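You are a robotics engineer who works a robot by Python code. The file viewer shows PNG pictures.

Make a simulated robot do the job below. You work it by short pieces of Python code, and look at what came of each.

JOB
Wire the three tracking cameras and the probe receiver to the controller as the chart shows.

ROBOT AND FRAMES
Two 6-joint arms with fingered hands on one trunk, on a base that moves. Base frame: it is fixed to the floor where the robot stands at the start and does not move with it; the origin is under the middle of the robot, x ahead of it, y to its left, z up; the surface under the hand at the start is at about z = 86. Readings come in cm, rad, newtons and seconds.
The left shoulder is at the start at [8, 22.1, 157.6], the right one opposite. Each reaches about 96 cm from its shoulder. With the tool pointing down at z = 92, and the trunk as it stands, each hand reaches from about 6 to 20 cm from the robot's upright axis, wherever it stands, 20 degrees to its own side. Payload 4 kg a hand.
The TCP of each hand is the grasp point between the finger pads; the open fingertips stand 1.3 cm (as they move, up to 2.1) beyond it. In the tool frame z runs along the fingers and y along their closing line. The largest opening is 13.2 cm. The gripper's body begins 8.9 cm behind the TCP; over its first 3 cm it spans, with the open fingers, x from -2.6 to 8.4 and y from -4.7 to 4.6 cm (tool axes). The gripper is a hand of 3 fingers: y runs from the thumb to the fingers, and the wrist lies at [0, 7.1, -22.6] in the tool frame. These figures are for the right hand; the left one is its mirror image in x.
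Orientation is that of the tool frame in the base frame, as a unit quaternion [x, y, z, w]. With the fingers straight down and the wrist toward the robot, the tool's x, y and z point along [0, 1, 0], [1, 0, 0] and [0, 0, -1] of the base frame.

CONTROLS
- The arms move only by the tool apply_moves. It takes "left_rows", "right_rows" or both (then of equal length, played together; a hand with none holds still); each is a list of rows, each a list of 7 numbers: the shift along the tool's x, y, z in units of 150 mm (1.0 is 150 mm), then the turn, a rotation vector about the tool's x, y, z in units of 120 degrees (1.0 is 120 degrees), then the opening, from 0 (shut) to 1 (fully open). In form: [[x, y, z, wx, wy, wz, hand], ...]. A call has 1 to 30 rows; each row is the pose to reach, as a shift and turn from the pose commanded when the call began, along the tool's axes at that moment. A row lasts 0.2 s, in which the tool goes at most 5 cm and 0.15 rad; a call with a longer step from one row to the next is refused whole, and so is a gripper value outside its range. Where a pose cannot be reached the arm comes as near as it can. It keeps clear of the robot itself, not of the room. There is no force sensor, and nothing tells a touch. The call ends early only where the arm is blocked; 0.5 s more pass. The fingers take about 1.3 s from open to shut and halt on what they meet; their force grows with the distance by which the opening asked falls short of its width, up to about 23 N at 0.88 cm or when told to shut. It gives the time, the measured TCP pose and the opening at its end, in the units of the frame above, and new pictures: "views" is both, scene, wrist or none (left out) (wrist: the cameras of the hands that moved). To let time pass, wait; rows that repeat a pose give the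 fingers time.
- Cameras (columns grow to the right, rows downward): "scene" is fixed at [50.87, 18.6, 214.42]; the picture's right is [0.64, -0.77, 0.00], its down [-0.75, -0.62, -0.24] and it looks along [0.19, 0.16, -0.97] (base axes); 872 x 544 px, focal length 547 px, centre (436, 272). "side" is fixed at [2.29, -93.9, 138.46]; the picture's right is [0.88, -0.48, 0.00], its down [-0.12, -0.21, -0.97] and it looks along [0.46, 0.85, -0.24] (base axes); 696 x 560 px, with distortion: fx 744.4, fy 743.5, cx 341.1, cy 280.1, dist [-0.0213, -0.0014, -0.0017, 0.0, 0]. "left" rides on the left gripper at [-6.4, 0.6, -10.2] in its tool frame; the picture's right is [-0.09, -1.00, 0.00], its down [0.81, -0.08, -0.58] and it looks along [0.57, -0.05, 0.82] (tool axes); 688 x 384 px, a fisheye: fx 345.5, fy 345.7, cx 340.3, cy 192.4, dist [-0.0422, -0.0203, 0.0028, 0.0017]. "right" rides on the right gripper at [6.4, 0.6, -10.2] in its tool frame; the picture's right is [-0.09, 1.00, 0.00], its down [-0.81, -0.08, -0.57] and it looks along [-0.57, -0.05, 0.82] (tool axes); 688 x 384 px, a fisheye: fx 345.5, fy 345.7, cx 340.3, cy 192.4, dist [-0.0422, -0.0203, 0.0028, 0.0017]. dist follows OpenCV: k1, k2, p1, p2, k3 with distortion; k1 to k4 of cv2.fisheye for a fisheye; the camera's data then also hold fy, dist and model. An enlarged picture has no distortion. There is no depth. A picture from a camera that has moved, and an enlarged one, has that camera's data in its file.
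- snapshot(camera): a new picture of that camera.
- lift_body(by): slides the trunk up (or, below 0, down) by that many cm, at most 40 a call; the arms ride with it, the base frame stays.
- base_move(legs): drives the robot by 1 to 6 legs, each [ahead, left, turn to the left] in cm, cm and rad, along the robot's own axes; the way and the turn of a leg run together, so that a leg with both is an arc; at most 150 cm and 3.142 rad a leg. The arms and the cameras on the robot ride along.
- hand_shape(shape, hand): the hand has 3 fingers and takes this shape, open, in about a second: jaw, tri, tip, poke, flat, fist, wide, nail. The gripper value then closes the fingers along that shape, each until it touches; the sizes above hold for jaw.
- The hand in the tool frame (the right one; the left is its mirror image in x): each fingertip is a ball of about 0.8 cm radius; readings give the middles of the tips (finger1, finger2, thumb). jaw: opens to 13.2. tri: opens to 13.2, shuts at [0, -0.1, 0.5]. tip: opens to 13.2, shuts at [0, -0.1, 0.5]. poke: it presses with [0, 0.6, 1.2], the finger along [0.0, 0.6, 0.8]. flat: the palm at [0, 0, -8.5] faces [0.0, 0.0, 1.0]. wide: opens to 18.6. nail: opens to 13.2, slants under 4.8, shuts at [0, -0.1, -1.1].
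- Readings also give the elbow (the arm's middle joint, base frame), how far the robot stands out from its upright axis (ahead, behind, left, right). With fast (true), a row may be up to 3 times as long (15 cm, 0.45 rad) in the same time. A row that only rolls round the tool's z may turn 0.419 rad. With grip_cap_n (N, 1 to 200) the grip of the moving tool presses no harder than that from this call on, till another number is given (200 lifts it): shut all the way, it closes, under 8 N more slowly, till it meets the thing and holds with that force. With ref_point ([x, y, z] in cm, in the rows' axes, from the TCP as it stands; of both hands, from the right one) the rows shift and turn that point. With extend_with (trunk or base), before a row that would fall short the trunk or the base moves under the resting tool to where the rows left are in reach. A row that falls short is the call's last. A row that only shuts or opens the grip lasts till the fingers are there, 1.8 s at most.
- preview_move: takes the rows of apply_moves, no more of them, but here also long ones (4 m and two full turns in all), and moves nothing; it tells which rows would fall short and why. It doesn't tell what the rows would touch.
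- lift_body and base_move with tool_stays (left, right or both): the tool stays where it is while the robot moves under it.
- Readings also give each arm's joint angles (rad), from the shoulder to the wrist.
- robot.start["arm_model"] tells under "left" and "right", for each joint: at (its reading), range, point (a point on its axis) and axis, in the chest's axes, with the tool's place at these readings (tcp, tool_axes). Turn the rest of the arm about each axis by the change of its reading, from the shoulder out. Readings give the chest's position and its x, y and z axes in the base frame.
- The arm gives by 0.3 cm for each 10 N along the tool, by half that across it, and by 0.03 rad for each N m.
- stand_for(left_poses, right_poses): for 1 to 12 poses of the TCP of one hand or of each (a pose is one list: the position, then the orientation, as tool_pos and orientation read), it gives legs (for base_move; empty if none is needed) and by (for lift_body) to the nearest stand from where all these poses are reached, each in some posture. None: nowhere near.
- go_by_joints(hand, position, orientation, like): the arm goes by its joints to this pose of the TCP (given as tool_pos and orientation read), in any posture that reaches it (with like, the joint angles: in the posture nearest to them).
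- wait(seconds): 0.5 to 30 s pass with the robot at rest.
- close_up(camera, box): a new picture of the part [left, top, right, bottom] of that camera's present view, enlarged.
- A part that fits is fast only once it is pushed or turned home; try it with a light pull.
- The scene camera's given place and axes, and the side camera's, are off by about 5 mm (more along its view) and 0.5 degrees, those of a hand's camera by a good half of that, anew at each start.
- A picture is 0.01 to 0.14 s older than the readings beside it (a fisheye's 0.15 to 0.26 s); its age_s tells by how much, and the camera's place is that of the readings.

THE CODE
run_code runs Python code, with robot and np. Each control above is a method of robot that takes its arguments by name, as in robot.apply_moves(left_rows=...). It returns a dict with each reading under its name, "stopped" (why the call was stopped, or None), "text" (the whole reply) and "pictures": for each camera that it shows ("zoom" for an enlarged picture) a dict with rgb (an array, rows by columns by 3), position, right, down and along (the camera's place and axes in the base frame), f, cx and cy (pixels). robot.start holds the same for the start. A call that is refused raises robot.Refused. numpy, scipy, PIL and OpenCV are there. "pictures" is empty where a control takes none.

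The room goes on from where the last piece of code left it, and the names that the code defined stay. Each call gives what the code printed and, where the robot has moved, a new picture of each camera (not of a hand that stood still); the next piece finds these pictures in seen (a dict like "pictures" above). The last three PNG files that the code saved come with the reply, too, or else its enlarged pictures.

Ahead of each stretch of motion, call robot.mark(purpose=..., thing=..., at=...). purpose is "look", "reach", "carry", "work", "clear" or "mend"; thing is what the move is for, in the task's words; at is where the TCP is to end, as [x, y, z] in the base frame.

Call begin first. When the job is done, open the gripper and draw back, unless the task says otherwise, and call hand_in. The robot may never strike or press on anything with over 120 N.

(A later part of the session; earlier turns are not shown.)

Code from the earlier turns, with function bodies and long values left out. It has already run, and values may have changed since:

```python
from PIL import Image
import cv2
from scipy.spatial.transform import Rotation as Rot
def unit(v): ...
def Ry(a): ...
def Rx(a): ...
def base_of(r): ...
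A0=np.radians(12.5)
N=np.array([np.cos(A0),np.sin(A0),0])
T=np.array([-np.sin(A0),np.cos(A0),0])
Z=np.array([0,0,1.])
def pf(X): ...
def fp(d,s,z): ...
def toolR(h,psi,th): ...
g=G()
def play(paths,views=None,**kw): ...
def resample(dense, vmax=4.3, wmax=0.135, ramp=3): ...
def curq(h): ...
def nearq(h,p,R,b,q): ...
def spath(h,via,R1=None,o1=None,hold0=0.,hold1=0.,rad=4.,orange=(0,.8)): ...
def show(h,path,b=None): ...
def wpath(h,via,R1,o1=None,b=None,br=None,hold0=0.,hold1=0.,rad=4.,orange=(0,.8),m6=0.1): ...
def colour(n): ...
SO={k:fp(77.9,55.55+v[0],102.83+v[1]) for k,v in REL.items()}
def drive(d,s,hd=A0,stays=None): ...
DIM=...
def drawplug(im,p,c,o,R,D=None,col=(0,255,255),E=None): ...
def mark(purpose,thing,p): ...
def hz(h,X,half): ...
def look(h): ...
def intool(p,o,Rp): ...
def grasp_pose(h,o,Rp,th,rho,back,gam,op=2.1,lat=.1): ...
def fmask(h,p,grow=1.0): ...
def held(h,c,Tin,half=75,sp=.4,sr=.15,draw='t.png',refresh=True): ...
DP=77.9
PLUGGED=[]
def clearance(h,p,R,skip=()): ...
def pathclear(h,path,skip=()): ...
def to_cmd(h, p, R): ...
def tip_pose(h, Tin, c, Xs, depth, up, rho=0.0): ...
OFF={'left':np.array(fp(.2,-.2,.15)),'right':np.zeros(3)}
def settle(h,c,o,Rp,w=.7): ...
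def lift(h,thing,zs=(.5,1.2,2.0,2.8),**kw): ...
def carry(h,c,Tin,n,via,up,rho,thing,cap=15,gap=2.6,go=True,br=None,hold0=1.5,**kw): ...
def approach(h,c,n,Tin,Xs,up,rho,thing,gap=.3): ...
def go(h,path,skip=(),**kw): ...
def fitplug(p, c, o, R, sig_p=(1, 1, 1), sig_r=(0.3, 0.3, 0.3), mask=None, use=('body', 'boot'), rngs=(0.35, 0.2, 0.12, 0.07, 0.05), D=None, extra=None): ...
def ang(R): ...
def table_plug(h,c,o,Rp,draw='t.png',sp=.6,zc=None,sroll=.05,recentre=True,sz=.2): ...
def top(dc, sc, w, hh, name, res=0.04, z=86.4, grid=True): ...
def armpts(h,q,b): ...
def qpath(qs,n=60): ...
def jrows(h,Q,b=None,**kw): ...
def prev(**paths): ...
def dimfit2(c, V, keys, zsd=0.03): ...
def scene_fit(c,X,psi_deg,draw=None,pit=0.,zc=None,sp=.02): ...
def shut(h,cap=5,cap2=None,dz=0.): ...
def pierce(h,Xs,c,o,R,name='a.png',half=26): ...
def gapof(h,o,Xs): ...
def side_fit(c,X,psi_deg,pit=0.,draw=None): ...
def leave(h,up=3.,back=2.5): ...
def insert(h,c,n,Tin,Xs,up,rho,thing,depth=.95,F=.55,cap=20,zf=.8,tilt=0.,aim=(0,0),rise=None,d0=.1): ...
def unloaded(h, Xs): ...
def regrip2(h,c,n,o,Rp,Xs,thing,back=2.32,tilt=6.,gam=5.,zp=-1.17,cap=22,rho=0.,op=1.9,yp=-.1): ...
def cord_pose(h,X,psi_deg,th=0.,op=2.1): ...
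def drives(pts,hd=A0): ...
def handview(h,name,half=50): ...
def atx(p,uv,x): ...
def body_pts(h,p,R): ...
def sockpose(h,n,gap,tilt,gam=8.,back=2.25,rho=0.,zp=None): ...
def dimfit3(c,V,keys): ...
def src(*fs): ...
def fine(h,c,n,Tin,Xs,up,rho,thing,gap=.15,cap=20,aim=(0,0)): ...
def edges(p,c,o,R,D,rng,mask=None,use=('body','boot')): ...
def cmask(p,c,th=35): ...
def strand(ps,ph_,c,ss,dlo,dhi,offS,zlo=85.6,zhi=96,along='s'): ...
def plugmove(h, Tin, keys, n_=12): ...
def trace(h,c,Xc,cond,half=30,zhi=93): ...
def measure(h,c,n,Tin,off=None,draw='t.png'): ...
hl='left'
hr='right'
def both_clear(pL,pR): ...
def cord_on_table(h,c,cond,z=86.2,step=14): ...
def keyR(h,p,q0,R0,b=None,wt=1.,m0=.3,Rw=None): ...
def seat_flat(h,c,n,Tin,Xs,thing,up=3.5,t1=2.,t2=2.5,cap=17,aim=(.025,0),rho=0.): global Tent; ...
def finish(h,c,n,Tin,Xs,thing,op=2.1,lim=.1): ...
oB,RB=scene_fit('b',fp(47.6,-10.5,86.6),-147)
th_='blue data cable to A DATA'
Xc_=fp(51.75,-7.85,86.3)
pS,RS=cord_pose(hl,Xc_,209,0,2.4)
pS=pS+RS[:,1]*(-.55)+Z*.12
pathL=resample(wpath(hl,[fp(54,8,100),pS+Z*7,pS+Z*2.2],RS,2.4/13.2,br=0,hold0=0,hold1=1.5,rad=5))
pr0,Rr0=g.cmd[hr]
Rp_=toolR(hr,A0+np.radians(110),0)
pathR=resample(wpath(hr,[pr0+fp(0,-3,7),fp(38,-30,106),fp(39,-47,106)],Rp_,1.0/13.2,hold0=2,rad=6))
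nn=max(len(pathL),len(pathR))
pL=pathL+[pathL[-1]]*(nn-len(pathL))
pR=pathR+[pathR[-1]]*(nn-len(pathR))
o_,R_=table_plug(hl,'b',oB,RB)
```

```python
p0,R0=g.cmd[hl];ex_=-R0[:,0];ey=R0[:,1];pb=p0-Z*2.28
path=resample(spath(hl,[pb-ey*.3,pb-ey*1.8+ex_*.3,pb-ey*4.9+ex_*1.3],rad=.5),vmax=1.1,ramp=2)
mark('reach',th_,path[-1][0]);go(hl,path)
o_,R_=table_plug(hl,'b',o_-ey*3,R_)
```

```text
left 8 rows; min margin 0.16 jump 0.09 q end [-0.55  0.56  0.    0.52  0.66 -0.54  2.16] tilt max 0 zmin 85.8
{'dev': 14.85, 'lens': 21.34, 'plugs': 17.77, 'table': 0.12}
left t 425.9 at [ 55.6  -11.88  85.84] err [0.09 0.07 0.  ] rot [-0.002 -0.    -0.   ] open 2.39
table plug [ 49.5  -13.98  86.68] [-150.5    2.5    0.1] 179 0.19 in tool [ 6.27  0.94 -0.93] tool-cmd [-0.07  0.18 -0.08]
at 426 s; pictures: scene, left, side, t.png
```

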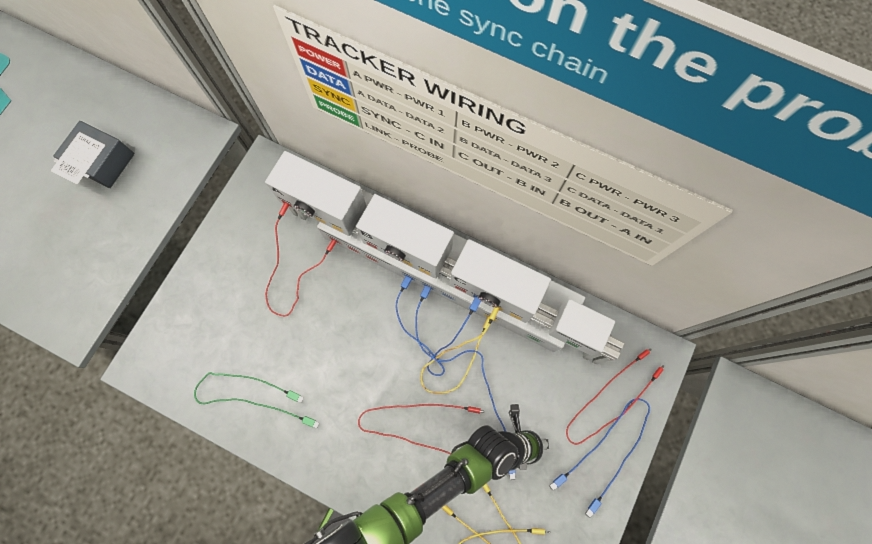

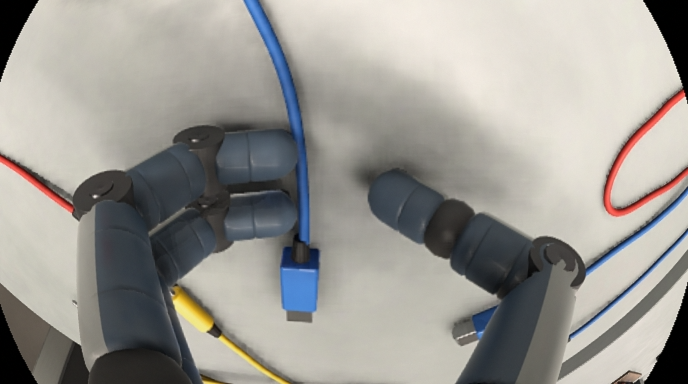

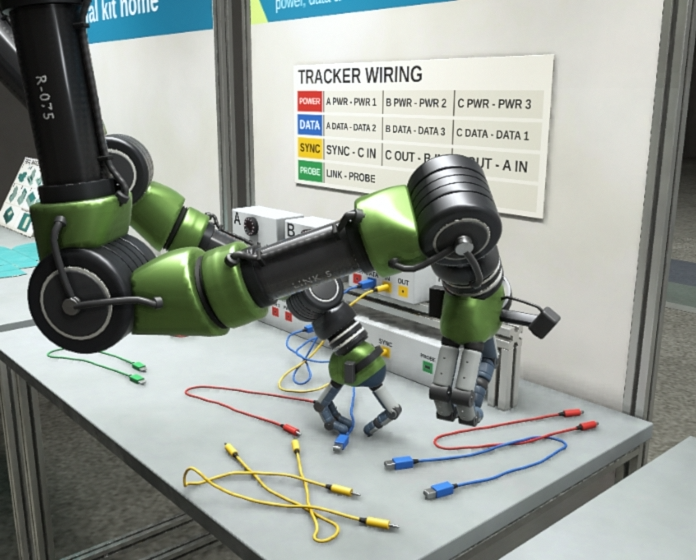

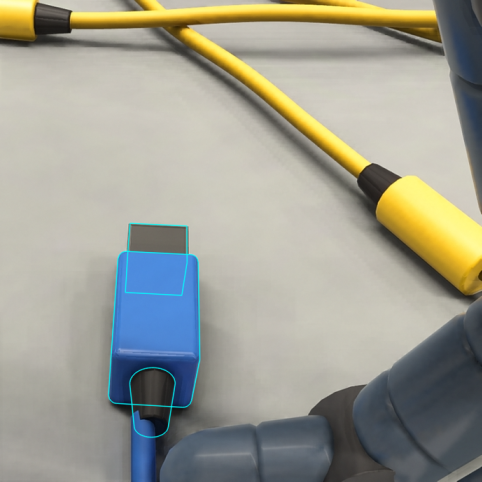

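```python
p0,R0=g.cmd[hl];ex_=-R0[:,0];ey=R0[:,1]
pg,Rg=grasp_pose(hl,o_,R_,np.radians(3),np.radians(1),2.24,np.radians(8),op=2.4,lat=0)
p1,R1=to_cmd(hl,pg,Rg);p1[2]=pg[2]+.25;u_=unit(R_[:,0]*[1,1,0])
path=resample(spath(hl,[p0+ey*.9+Z*.25+ex_*.3,p1-u_*2.0],R1,2.6/13.2,rad=.5),vmax=1.1,wmax=.08,ramp=2)
go(hl,path)
o_,R_=table_plug(hl,'b',o_,R_)
```

```text
left 4 rows; min margin 0.19 jump 0.06 q end [-0.55  0.52  0.    0.6   0.7  -0.69  2.07] tilt max 3 zmin 86.0
{'dev': 14.77, 'lens': 21.05, 'plugs': 17.45, 'table': 0.25}
left t 427.6 at [ 53.15 -12.06  85.84] err [-0.02 -0.03 -0.24] rot [-0.002 -0.003 -0.001] open 2.66
table plug [ 49.62 -14.8   86.75] [-135.    -0.    -0.3] 179 0.16 in tool [ 4.32 -1.36 -0.48] tool-cmd [-0.06  0.08 -0.01]
at 428 s; pictures: scene, left, side, t.png
```

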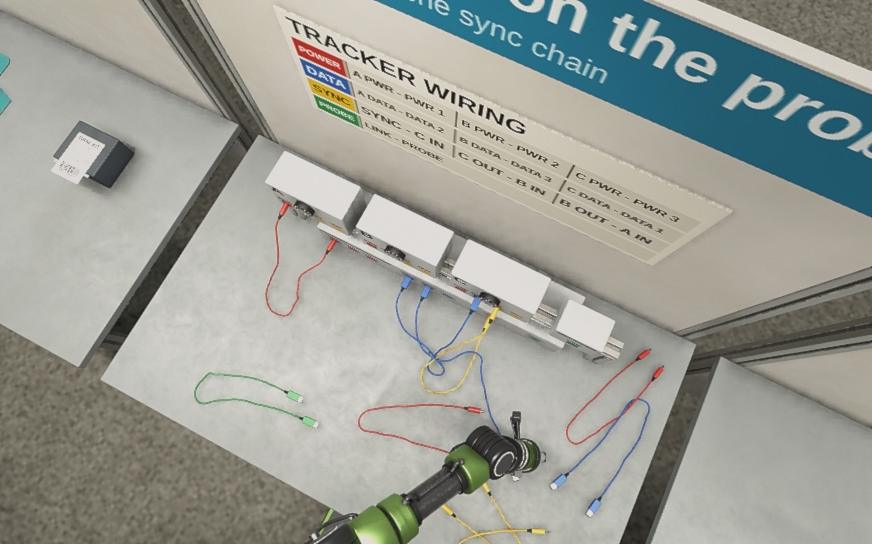

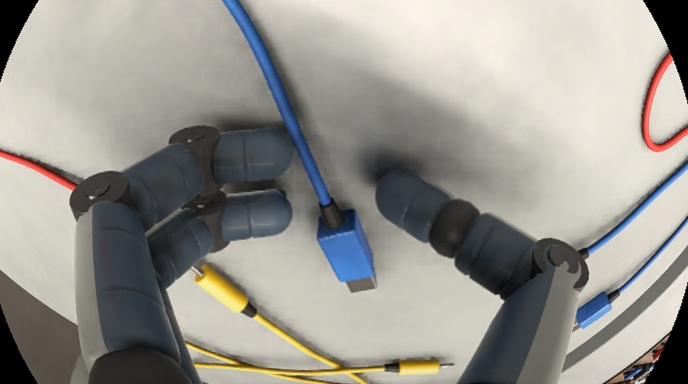

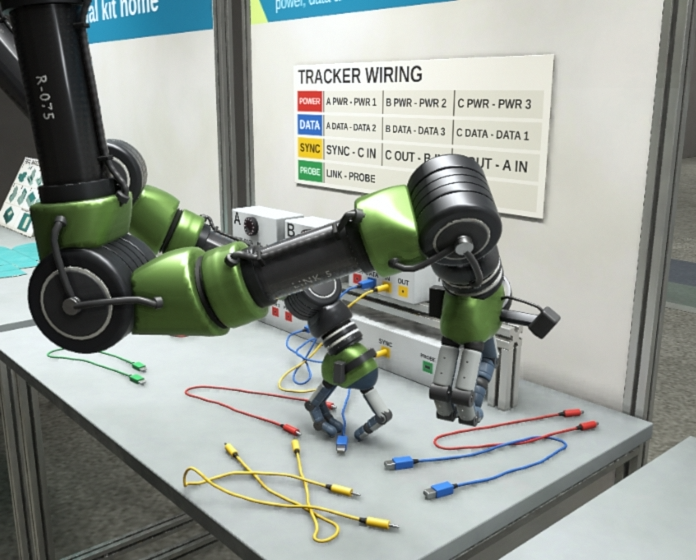

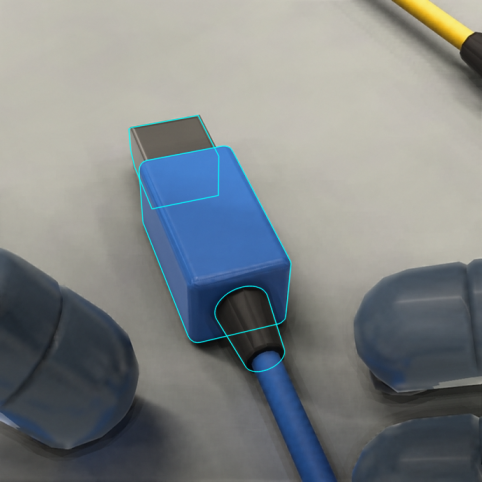

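```python
def slide_on(h,c,o,Rp,th,back,gam,op,rho=1.,lat=0.,dz=0.,wv=.8):
    o2=settle(h,c,o,Rp,wv);pg,Rg=grasp_pose(h,o2,Rp,np.radians(th),np.radians(rho),back,np.radians(gam),op=op,lat=lat)
    p1,R1=to_cmd(h,pg,Rg);p1[2]=pg[2]+dz;u_=unit(Rp[:,0]*[1,1,0]);p0,R0=g.cmd[h];L=(p1-p0)@u_
    via=[p1-u_*L*.6+Z*.15,p1] if L>.8 else [p1]
    path=resample(spath(h,via,R1,op/13.2,rad=.5,hold1=min(.7,max(0,L*.4))),vmax=.9,wmax=.1,ramp=2);go(h,path);look(h)
    return o2
o2=slide_on(hl,'b',o_,R_,3.,2.24,8.,2.4)
o_,R_=table_plug(hl,'b',o2,R_);print(g.r['left_fingertips'])
```

```text
left 5 rows; min margin 0.27 jump 0.16 q end [-0.62  0.42  0.    0.76  0.43 -0.57  2.57] tilt max 3 zmin 85.8
{'dev': 16.52, 'lens': 22.95, 'plugs': 19.43, 'table': 0.07}
left t 429.1 at [ 51.08 -13.37  85.98] err [-0.02 -0.06  0.15] rot [-0.002 -0.001  0.003] open 2.49
table plug [ 49.46 -14.89  86.64] [-134.9    0.7    0.1] 183 0.24 in tool [ 2.31 -0.44 -0.64] tool-cmd [-0.1   0.15  0.05]
[[-1.25, 2.04, -1.12], [1.16, 2.0, -1.1], [-0.03, -2.06, -1.28]]
at 429 s; pictures: scene, left, side, t.png
```

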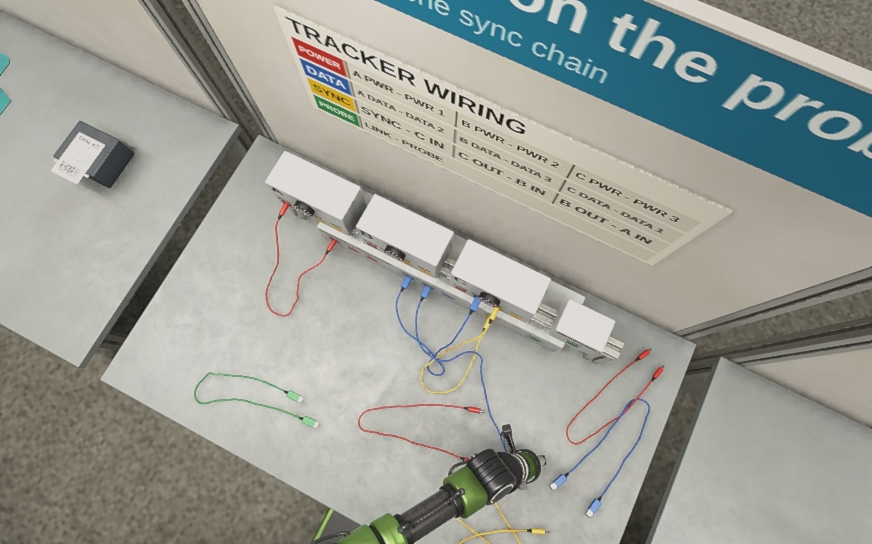

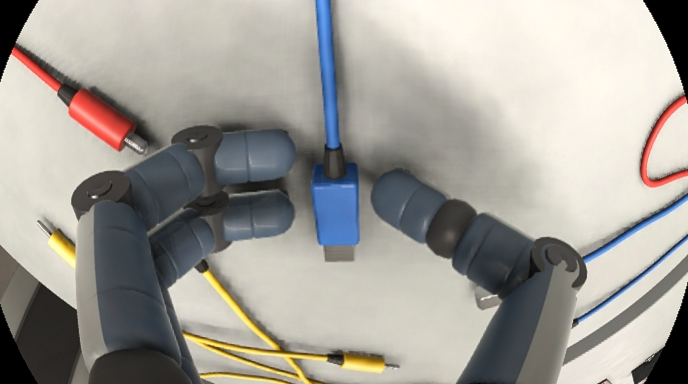

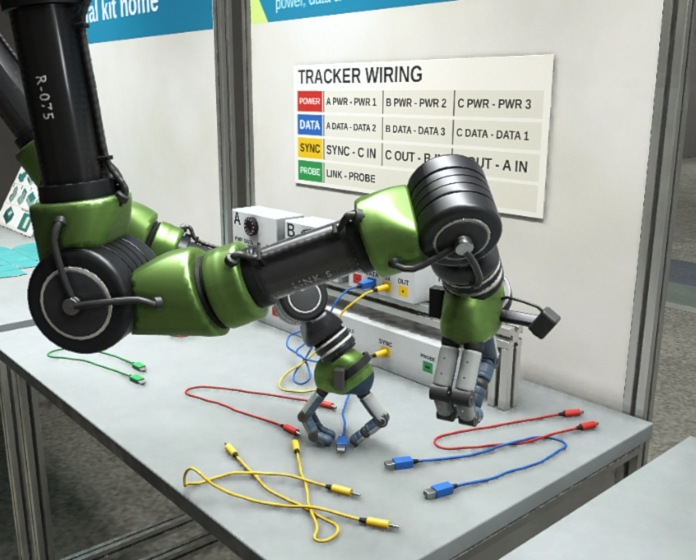

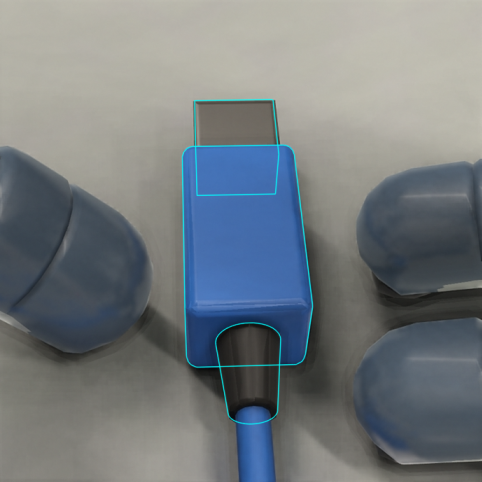

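```python
Tin=intool(g.last[hl],o_,R_)
shut(hl,5,15,dz=-.08)
lift(hl,th_,(.5,1.3,2.4))
Tin,pz,o_,R_=held(hl,'b',Tin)
n='ADATA'
for dep,up in((0,2),(.95,4),(1.3,6)):
    p,R=tip_pose(hl,Tin,'b',SO[n],dep,np.radians(up),0);print(dep,up,clearance(hl,p,R),'lean',np.degrees(np.arcsin(-R[:,2]@T)).round(1))
```

```text
left t 430.3 at [ 50.94 -13.31  85.81] err [-0.16  0.    0.06] rot [-0.    -0.001  0.001] open 1.12
[[-1.18, 1.21, -1.07], [1.19, 1.28, -1.09], [-0.04, -1.5, -1.33]]
left t 430.9 at [ 51.03 -13.42  85.79] err [-0.07 -0.11  0.04] rot [-0.    -0.001  0.001] open 1.11
[[-1.22, 1.17, -1.12], [1.19, 1.28, -1.09], [0.0, -1.32, -1.41]]
left t 432.0 at [ 50.99 -13.3   88.06] err [-0.11  0.01 -0.09] rot [-0.    -0.001  0.001] open 1.08
[[-1.19, 1.27, -1.14], [1.2, 1.19, -1.12], [0.0, -1.32, -1.41]]
plug [ 49.57  -14.652  89.173] [-134.     1.4    4.4] n 140 0.28 [0.012 0.017 0.024 0.008 0.005 0.002] | in tool [ 2.09 -0.31 -0.88] theta 1.7 yaw-to-thumb 9.0
0 2 {'dev': 1.31, 'lens': 1.04, 'plugs': 0.01, 'table': 16.0} lean 5.9
0.95 4 {'dev': 0.7, 'lens': 0.29, 'plugs': -0.1, 'table': 15.89} lean 5.9
1.3 6 {'dev': 0.37, 'lens': 0.13, 'plugs': -0.18, 'table': 15.75} lean 5.9
at 432 s; pictures: scene, left, side, t.png
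```

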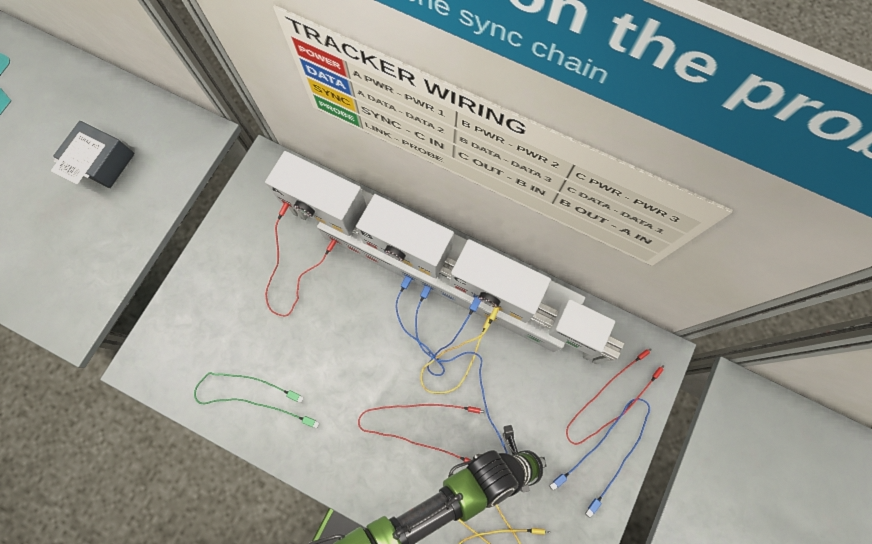

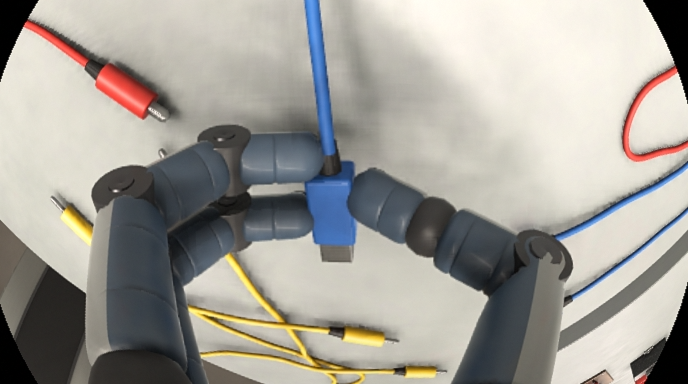

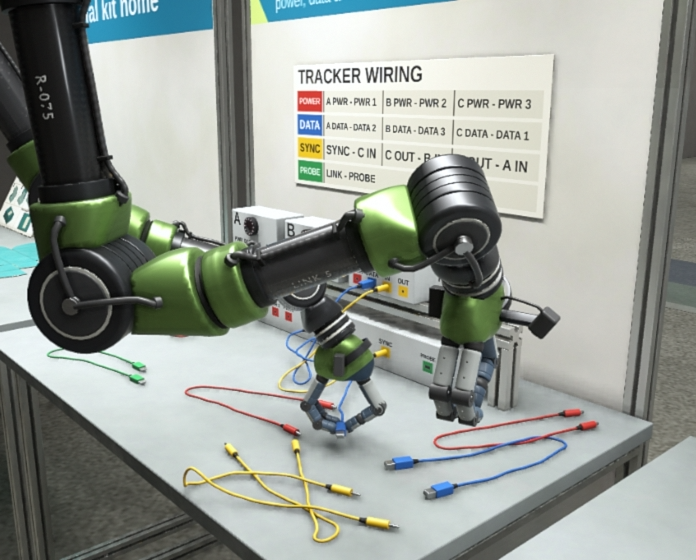

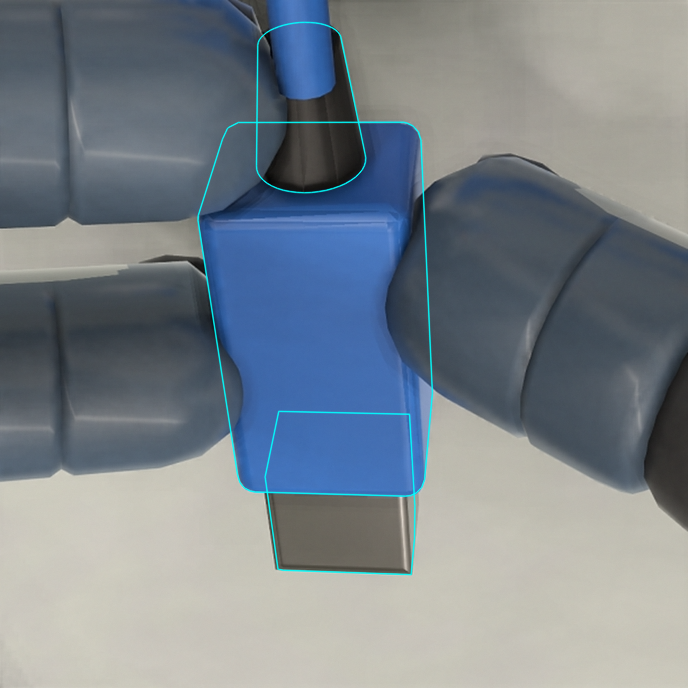

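```python
pi_,Ri=tip_pose(hl,Tin,'b',SO[n]+OFF[hl],-2.6,np.radians(2.5),np.radians(-2))
path=resample(wpath(hl,[fp(51,-11,97),fp(52,10,103),fp(50,36,104)],Ri,br=0,hold0=1,hold1=1,rad=6));show(hl,path)
print([ (round(np.degrees(np.arccos(-R[2,2]))),pf(p).round(0).tolist()) for p,R,o in path[::4]])
pR=[(*g.cmd[hr],g.op[hr])]*len(path);print(both_clear(path,pR))
mark('carry',th_,pi_);go(hl,path)
Tin,pz,o_,R_=held(hl,'b',Tin,draw=None)
```

```text
left 36 rows; min margin 0.34 jump 0.19 q end [ 0.23  0.06  0.    1.81 -0.56 -1.53 -2.  ] tilt max 68 zmin 89.5
[(3, [51.0, -13.0, 90.0]), (18, [51.0, -11.0, 95.0]), (39, [51.0, -6.0, 98.0]), (56, [51.0, -1.0, 100.0]), (66, [52.0, 5.0, 102.0]), (67, [52.0, 12.0, 103.0]), (58, [51.0, 18.0, 103.0]), (40, [51.0, 25.0, 104.0]), (17, [50.0, 32.0, 104.0])]
21.5
left 36 rows; min margin 0.34 jump 0.19 q end [ 0.23  0.06  0.    1.81 -0.56 -1.53 -2.  ] tilt max 68 zmin 89.5
{'dev': 19.25, 'lens': 23.35, 'plugs': 20.52, 'table': 3.75}
left t 436.2 at [ 51.68   7.08 101.9 ] err [-0.14  0.11 -0.15] rot [-0.001  0.002 -0.004] open 1.07
left t 440.9 at [ 49.71  35.99 103.89] err [-0.29 -0.01 -0.11] rot [ 0.005 -0.005  0.004] open 1.03
plug [ 51.846  36.03  105.03 ] [ 0.6 11.1  4.7] n 125 0.62 [0.022 0.004 0.024 0.009 0.008 0.003] | in tool [ 2.24 -0.3  -0.87] theta -6.7 yaw-to-thumb 8.8
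at 441 s; pictures: scene, left, side, 1521_zoom.png
```

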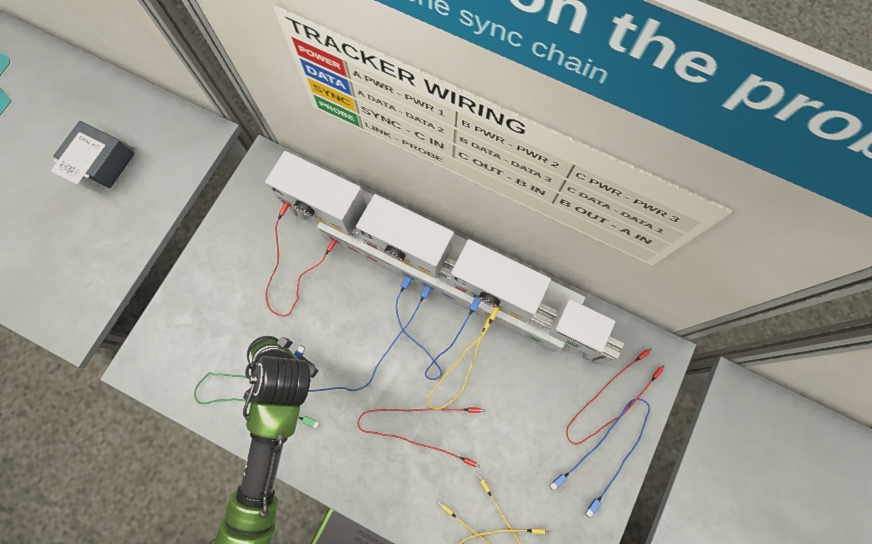

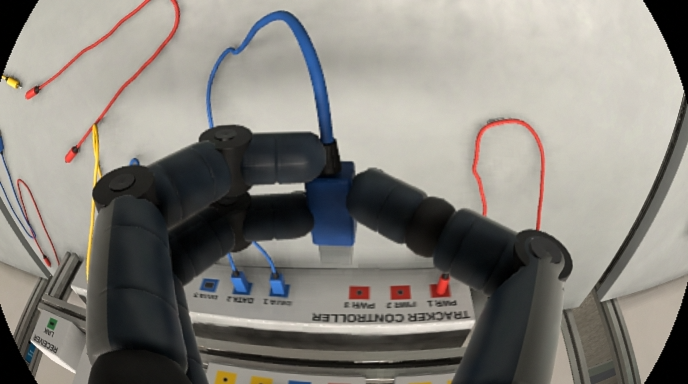

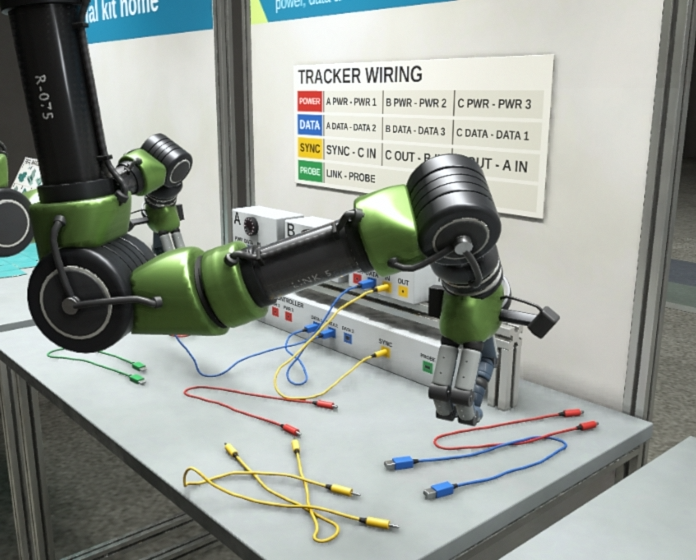

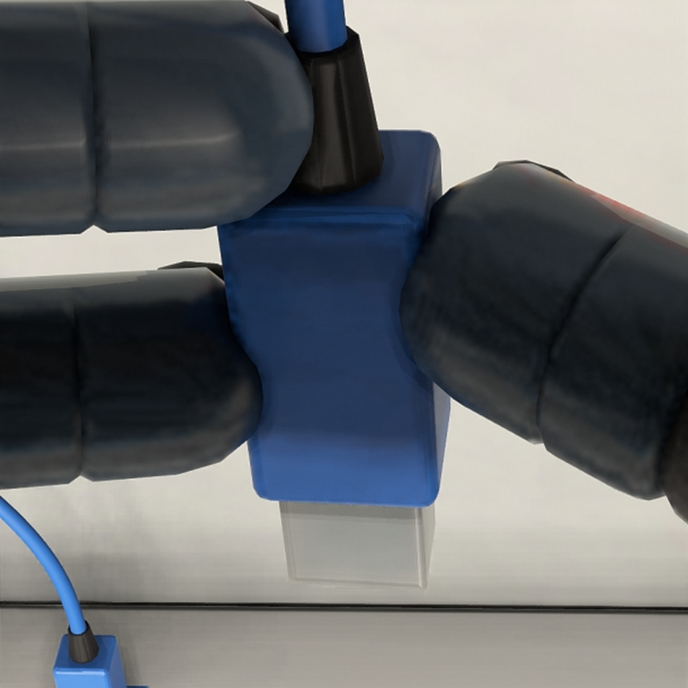

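```python
print(g.r['left_fingertips'])
Tin,pz,o_,R_=held(hl,'b',Tin,draw=None)
for dep,up in((0,4),(0,6),(.5,6),(.5,8),(.75,9),(.95,11),(1.3,14)):
    p,R=tip_pose(hl,Tin,'b',SO[n],dep,np.radians(up),np.radians(-2));print(dep,up,clearance(hl,p,R),'lean',np.degrees(np.arcsin(-R[:,2]@T)).round(1))
mark('carry',th_,pi_)
drive(15,0.)
```

```text
[[-1.15, 1.14, -1.27], [1.2, 1.19, -1.12], [0.0, -1.32, -1.41]]
plug [ 51.846  36.033 105.034] [ 0.6 11.1  4.7] n 126 0.73 [0.022 0.004 0.024 0.009 0.008 0.002] | in tool [ 2.24 -0.3  -0.87] theta -6.6 yaw-to-thumb 8.8
0 4 {'dev': 0.45, 'lens': 0.48, 'plugs': 0.06, 'table': 16.15} lean 6.5
0 6 {'dev': 0.72, 'lens': 0.72, 'plugs': -0.02, 'table': 16.04} lean 6.5
0.5 6 {'dev': 0.28, 'lens': 0.22, 'plugs': -0.04, 'table': 16.04} lean 6.5
0.5 8 {'dev': 0.54, 'lens': 0.46, 'plugs': -0.13, 'table': 15.92} lean 6.5
0.75 9 {'dev': 0.45, 'lens': 0.32, 'plugs': -0.18, 'table': 15.86} lean 6.5
0.95 11 {'dev': 0.53, 'lens': 0.35, 'plugs': -0.26, 'table': 15.75} lean 6.5
1.3 14 {'dev': 0.5, 'lens': 0.28, 'plugs': -0.37, 'table': 15.57} lean 6.5
base [ 14.96   0.02 157.6 ] 12.43 None t 443.0 L [ 64.73  36.33 104.  ] R [ 54.35 -46.83 105.99]
at 443 s; pictures: scene, right, left, side, 1524_zoom.png
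```

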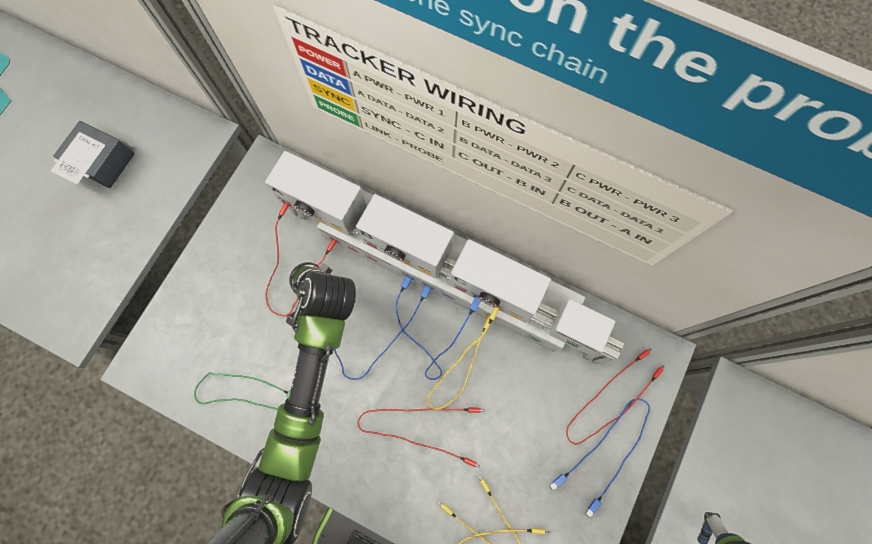

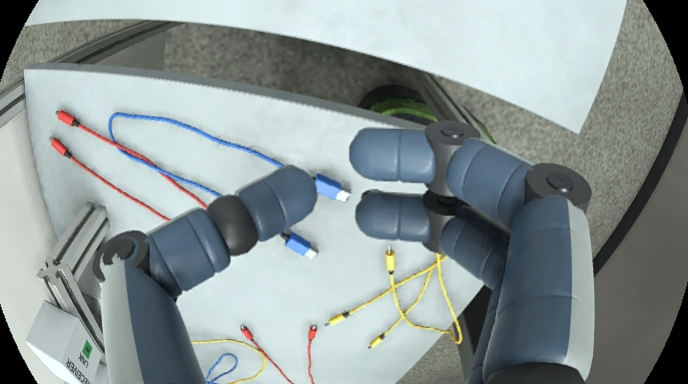

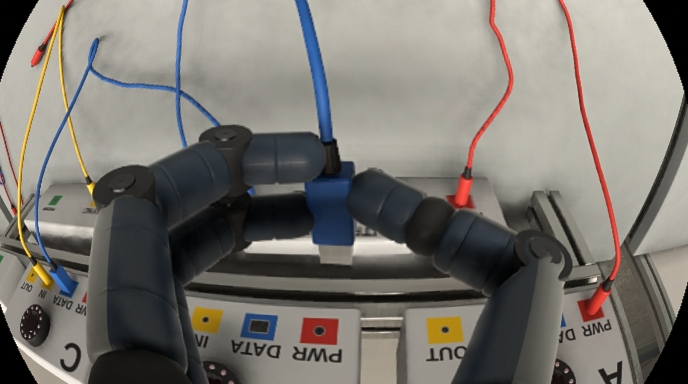

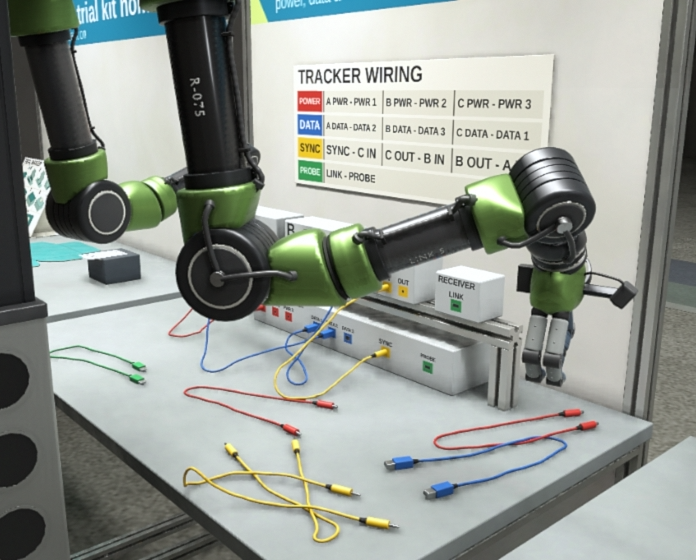

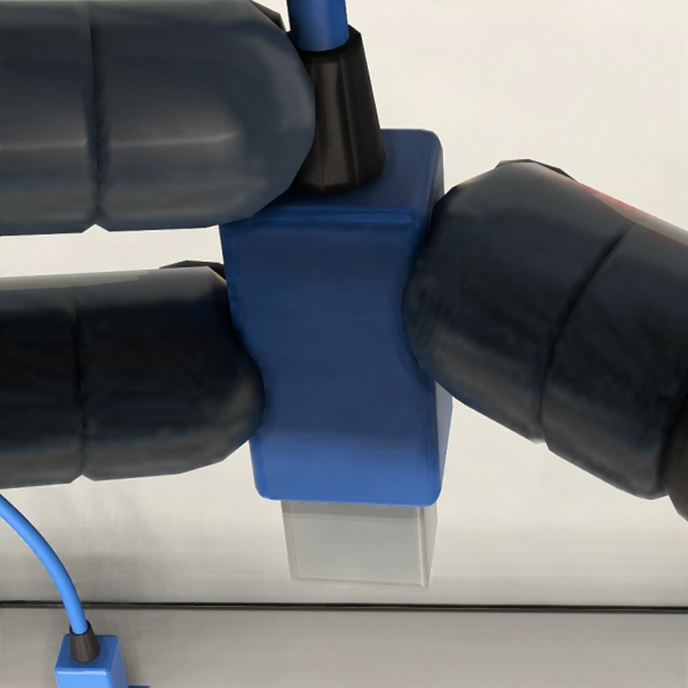

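```python
r_=carry(hl,'b',Tin,n,[fp(65.5,47,105)],5.5,-1.5,th_,cap=19,hold0=0)
if r_ is None: Tin,Xs,o_,R_=measure(hl,'b',n,Tin)
```

```text
left 7 rows; min margin 0.48 jump 0.18 q end [ 0.48  0.45  0.    1.22 -0.46 -1.32 -2.18] tilt max 7 zmin 102.0
{'dev': 2.92, 'lens': 2.92, 'plugs': 1.89, 'table': 16.2}
margin at full depth [0.62, 0.21]
left t 444.8 at [ 71.85  51.4  101.78] err [-0.07  0.28 -0.24] rot [ 0.001 -0.004  0.003] open 0.96
[[-1.22, 1.06, -1.16], [1.2, 1.19, -1.12], [-0.04, -1.27, -1.45]]
plug [ 74.174  51.529 102.849] [ 2.4 19.4  6.3] n 117 0.92 [0.018 0.004 0.022 0.016 0.008 0.004] | in tool [ 2.25 -0.31 -1.06] theta -20.7 yaw-to-thumb 8.6
socket ADATA [ 78.168  51.263 102.946] off [ 0.268 -0.087  0.116] rot [ 0.005 -0.005  0.002] bias 0.009 [('ADATA', 56), ('AIN', 56), ('BPWR', 23)] med 0.14 [0.02  0.002 0.014]
socket - tip (ahead,left,up) [ 2.755 -0.318 -0.341]
at 445 s; pictures: scene, left, side, t.png
```

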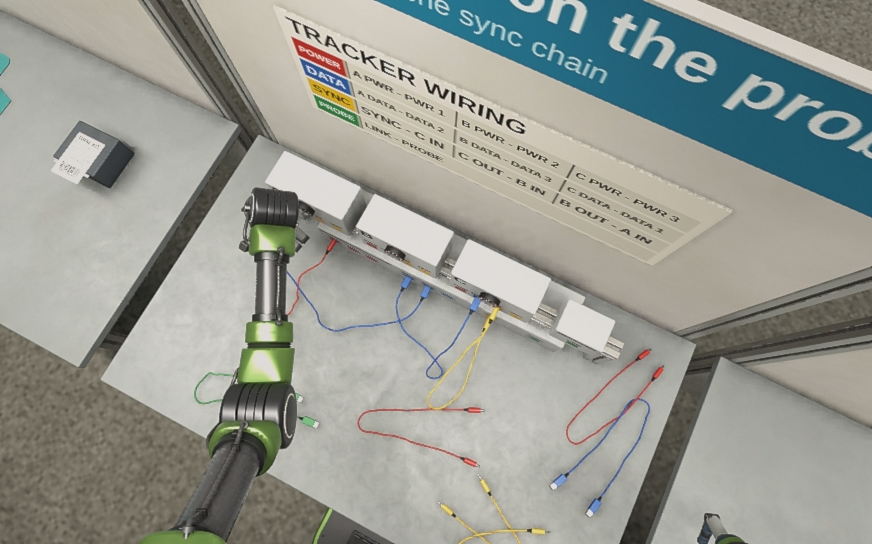

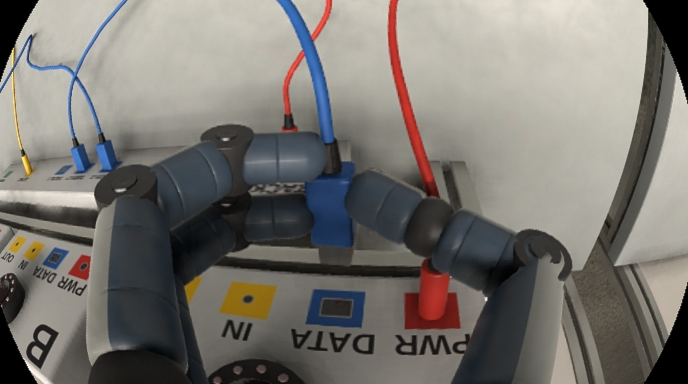

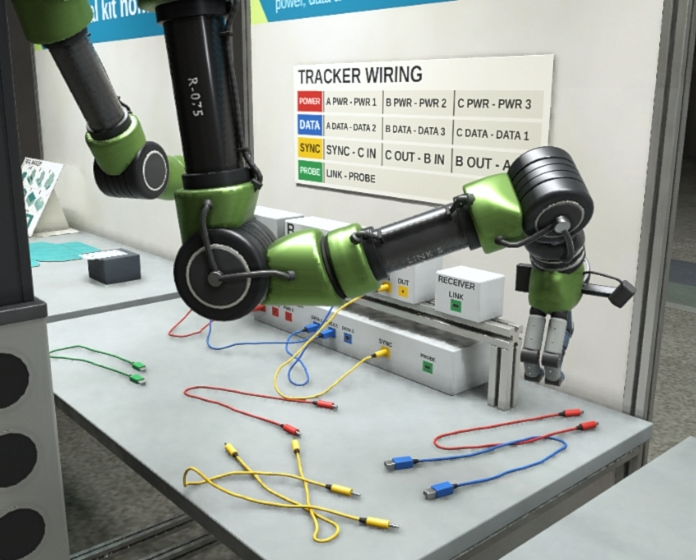

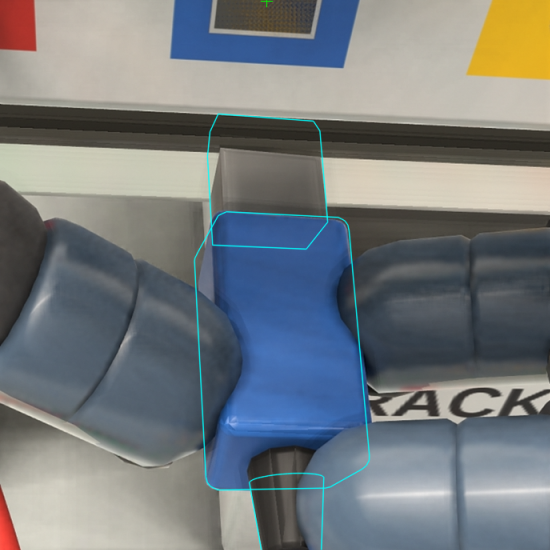

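```python
def held_multi(h,c,Tin,draw='t.png',dp=(-4,0,4),dr=(-4,0,4)):
    look(h);t,Rt=g.last[h]['_tool'];o=t+Rt@Tin[0];Rp=Rt@Tin[1];pz=hz(h,o-Rp[:,0]*1.2,75);mk=fmask(h,pz);out=[]
    use=('body','boot','pin') if c in 'bg' else('body','boot')
    for a in dp:
        for r_ in(dr if c in 'bg' else(0,)):
            R=Rp@Ry(-np.radians(a))@Rx(np.radians(r_));o1=o-Rp[:,0]*1.8+R[:,0]*1.8
            out.append(fitplug(pz,c,o1,R,sig_p=(.2,.2,.2),sig_r=(.08,.06,.06),mask=mk,use=use,rngs=(.15,.1,.07,.05)))
    out.sort(key=lambda f_:(f_[2]['med']+.1)/f_[2]['n'])
    for o,R,inf in out[:4]:
        Tn=intool(pz,o,R);print(pf(o).round(3),ang(R),inf['n'],inf['med'],Tn[0].round(2),Rot.from_matrix(Tn[1]).as_euler('xyz',degrees=True).round(1))
    o,R,inf=out[0]
    if draw: Image.fromarray(np.hstack([pz['rgb'][::-1,::-1][:,130:-130],drawplug(pz['rgb'].copy(),pz,c,o,R)[::-1,::-1][:,130:-130]])).save(draw)
    return intool(pz,o,R),o,R
Tg=(np.array([2.2,-.27,-.88]),Rot.from_euler('xyz',[-168,3,-7.5],degrees=True).as_matrix())
Tin,o_,R_=held_multi(hl,'b',Tg)
```

```text
[ 74.067  51.504 102.715] [-0.9  0.8  2.9] 135 0.35 [ 2.14 -0.28 -0.93] [-170.2    1.5   -8.2]
[ 74.068  51.504 102.714] [-0.9  0.8  2.9] 135 0.36 [ 2.15 -0.28 -0.93] [-170.1    1.5   -8.2]
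[ 74.068  51.504 102.714] [-0.9  0.8  3. ] 135 0.36 [ 2.15 -0.28 -0.93] [-170.1    1.6   -8.2]
[ 74.069  51.504 102.714] [-0.9  0.8  2.9] 136 0.39 [ 2.15 -0.28 -0.93] [-170.2    1.6   -8.2]
at 445 s; pictures: t.png
```

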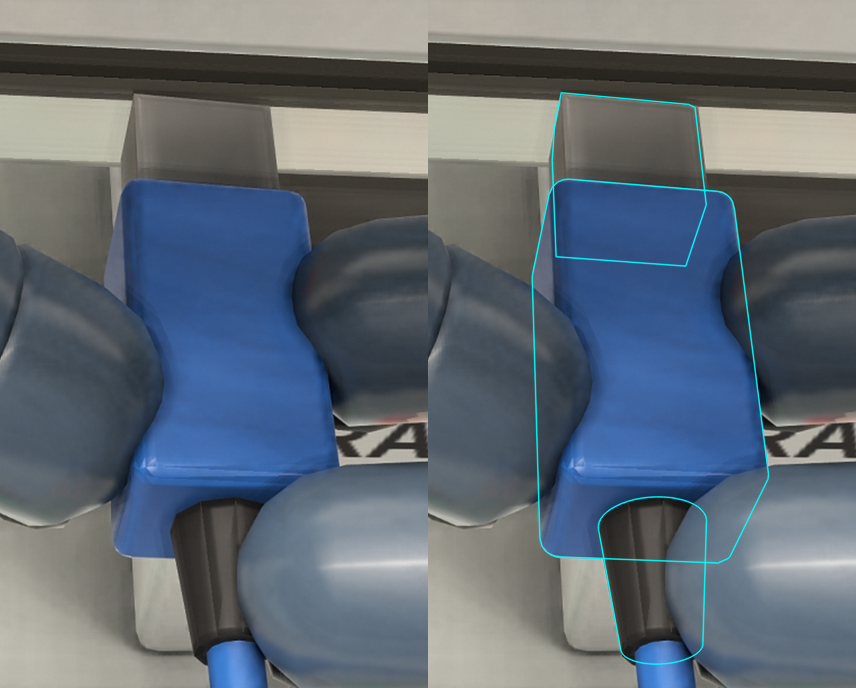

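```python
_body0=body_pts;g.tips=None
def body_pts(h,p,R):
    X,r_=_body0(h,p,R)
    if g.tips is not None and g.shape[h]=='nail':
        L=(X-p)@R;tp=np.array(g.tips);wF=np.array([1,1,.9,.7,.5,.3,.1]);wT=np.array([1,.9,.7,.5,.3,.1])
        for i0,w_,t_ in((0,wF,tp[np.argmin(tp[:2,0])]),(7,wF,tp[np.argmax(tp[:2,0])]),(14,wT,tp[2])):
            L[i0:i0+len(w_)]+=w_[:,None]*(t_-L[i0])
        X=p+L@R.T
    return X,r_
def clear2(h,p,R,skip=()):
    X,r_=body_pts(h,p,R);out=clearance(h,p,R,skip);segs=[(i,i+1) for a,b_ in((0,7),(7,14),(14,20)) for i in range(a,b_-1)]
    Xs_=np.vstack([X]+[X[i]+(X[j]-X[i])*t for i,j in segs for t in(.25,.5,.75)]);rs=np.r_[r_,[min(r_[i],r_[j]) for i,j in segs for t in range(3)]];best_=(99,'')
    for n_ in PLUGGED:
        if n_ in skip: continue
        c=colour(n_);Y=np.stack([Xs_@N,(Xs_-SO[n_])@T,Xs_[:,2]-SO[n_][2]],1);ax=np.maximum(DP-2.85-Y[:,0],0)
        rad=np.maximum(np.hypot(Y[:,1],Y[:,2])-DIM[c]['w'],0) if c in 'ry' else np.hypot(np.maximum(abs(Y[:,1])-DIM[c]['w'],0),np.maximum(abs(Y[:,2])-DIM[c]['h'],0))
        best_=min(best_,(round(float((np.hypot(ax,rad)-rs).min()),2),n_))
    out['plugs']=best_;del out['table'];return out
def room(h,c,n,Tin,cases,rho=0.):
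    g.tips=g.r[h+'_fingertips']
    for dep,up in cases:
        p,R=tip_pose(h,Tin,c,SO[n],dep,np.radians(up),np.radians(rho));print('depth',dep,'up',up,'rho',rho,clear2(h,p,R,(n,)),'lean %.1f tilt %.1f'%(np.degrees(np.arcsin(-R[:,2]@T)),np.degrees(np.arcsin(R[:,2]@N))))
    g.tips=None
for rho in(0,-2.5): room(hl,'b',n,Tin,((0,4),(.95,6.5),(1.3,9.5)),rho)
```

```text
depth 0 up 4 rho 0 {'dev': 1.05, 'lens': 0.87, 'plugs': (0.21, 'APWR')} lean 9.8 tilt 2.4
depth 0.95 up 6.5 rho 0 {'dev': 0.51, 'lens': 0.13, 'plugs': (0.06, 'APWR')} lean 9.8 tilt 4.9
depth 1.3 up 9.5 rho 0 {'dev': 0.37, 'lens': 0.04, 'plugs': (-0.09, 'APWR')} lean 9.8 tilt 7.8
depth 0 up 4 rho -2.5 {'dev': 1.11, 'lens': 0.89, 'plugs': (0.37, 'APWR')} lean 7.3 tilt 2.4
depth 0.95 up 6.5 rho -2.5 {'dev': 0.58, 'lens': 0.18, 'plugs': (0.22, 'APWR')} lean 7.3 tilt 4.9
depth 1.3 up 9.5 rho -2.5 {'dev': 0.36, 'lens': 0.11, 'plugs': (0.08, 'APWR')} lean 7.3 tilt 7.9
at 445 s; pictures: none, as the robot has not moved
```

```python
_held0=held
def held(h,c,Tin,half=75,sp=.4,sr=.15,draw='t.png',refresh=True):
    if refresh: look(h)
    t,Rt=g.last[h]['_tool'];o=t+Rt@Tin[0];Rp=Rt@Tin[1];pz=hz(h,o-Rp[:,0]*1.2,half);mk=fmask(h,pz);out=[]
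    use=('body','boot','pin') if c in 'bg' else('body','boot')
    out.append(fitplug(pz,c,o,Rp,sig_p=(sp,)*3,sig_r=(sr,)*3,mask=mk,use=use))
    for a in(-4,0,4):
        R=Rp@Ry(-np.radians(a));out.append(fitplug(pz,c,o-Rp[:,0]*1.8+R[:,0]*1.8,R,sig_p=(.25,.25,.25),sig_r=(.1,.08,.08),mask=mk,use=use,rngs=(.16,.1,.07,.05)))
    o,R,inf=min(out,key=lambda f_:(f_[2]['med']+.1)/f_[2]['n']);Tn=intool(pz,o,R);e=Rot.from_matrix(Tn[1]).as_euler('xyz',degrees=True)
    print('plug',pf(o).round(3),ang(R),'n',inf['n'],inf['med'],'| in tool',Tn[0].round(2),'theta %.1f yaw-to-thumb %.1f roll %.1f'%(-e[1],-e[2],(e[0]%360)-180))
    if draw: Image.fromarray(cv2.resize(drawplug(pz['rgb'].copy(),pz,c,o,R)[::-1,::-1],None,fx=.7,fy=.7,interpolation=cv2.INTER_AREA)).save(draw)
    return Tn,pz,o,R
Tin,Xs,o_,R_=measure(hl,'b',n,Tin,Xs-SO[n],draw=None)
Tin,Xs,o_,R_=approach(hl,'b',n,Tin,Xs,4.,-2.,th_,gap=.22)
pierce(hl,Xs,'b',o_,R_,half=30)
```

```text
plug [ 74.065  51.505 102.718] [-0.9  0.7  2.9] n 135 0.35 | in tool [ 2.14 -0.28 -0.93] theta -1.5 yaw-to-thumb 8.2 roll 9.8
socket ADATA [ 78.19   51.259 102.93 ] off [ 0.29  -0.091  0.1  ] rot [ 0.004 -0.005  0.001] bias 0.011 [('ADATA', 56), ('AIN', 56), ('BPWR', 23)] med 0.11 [0.02  0.002 0.014]
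socket - tip (ahead,left,up) [ 2.811 -0.225  0.195]
left t 446.2 at [ 74.61  51.15 101.9 ] err [ 0.04  0.33 -0.12] rot [-0.002 -0.003 -0.001] open 0.96
plug [ 76.645  51.093 102.996] [-0.4  3.9  1.9] n 136 0.34 | in tool [ 2.14 -0.28 -0.94] theta -1.5 yaw-to-thumb 8.2 roll 9.9
socket ADATA [ 78.374  51.145 102.961] off [ 0.474 -0.205  0.131] rot [ 0.    -0.001 -0.002] bias 0.011 [('ADATA', 46), ('AIN', 18), ('PWR2', 37), ('BPWR', 52)] med 0.29 [0.019 0.002 0.015]
socket - tip (ahead,left,up) [ 0.417  0.063 -0.125]
at 446 s; pictures: scene, left, side, t.png, a.png
```

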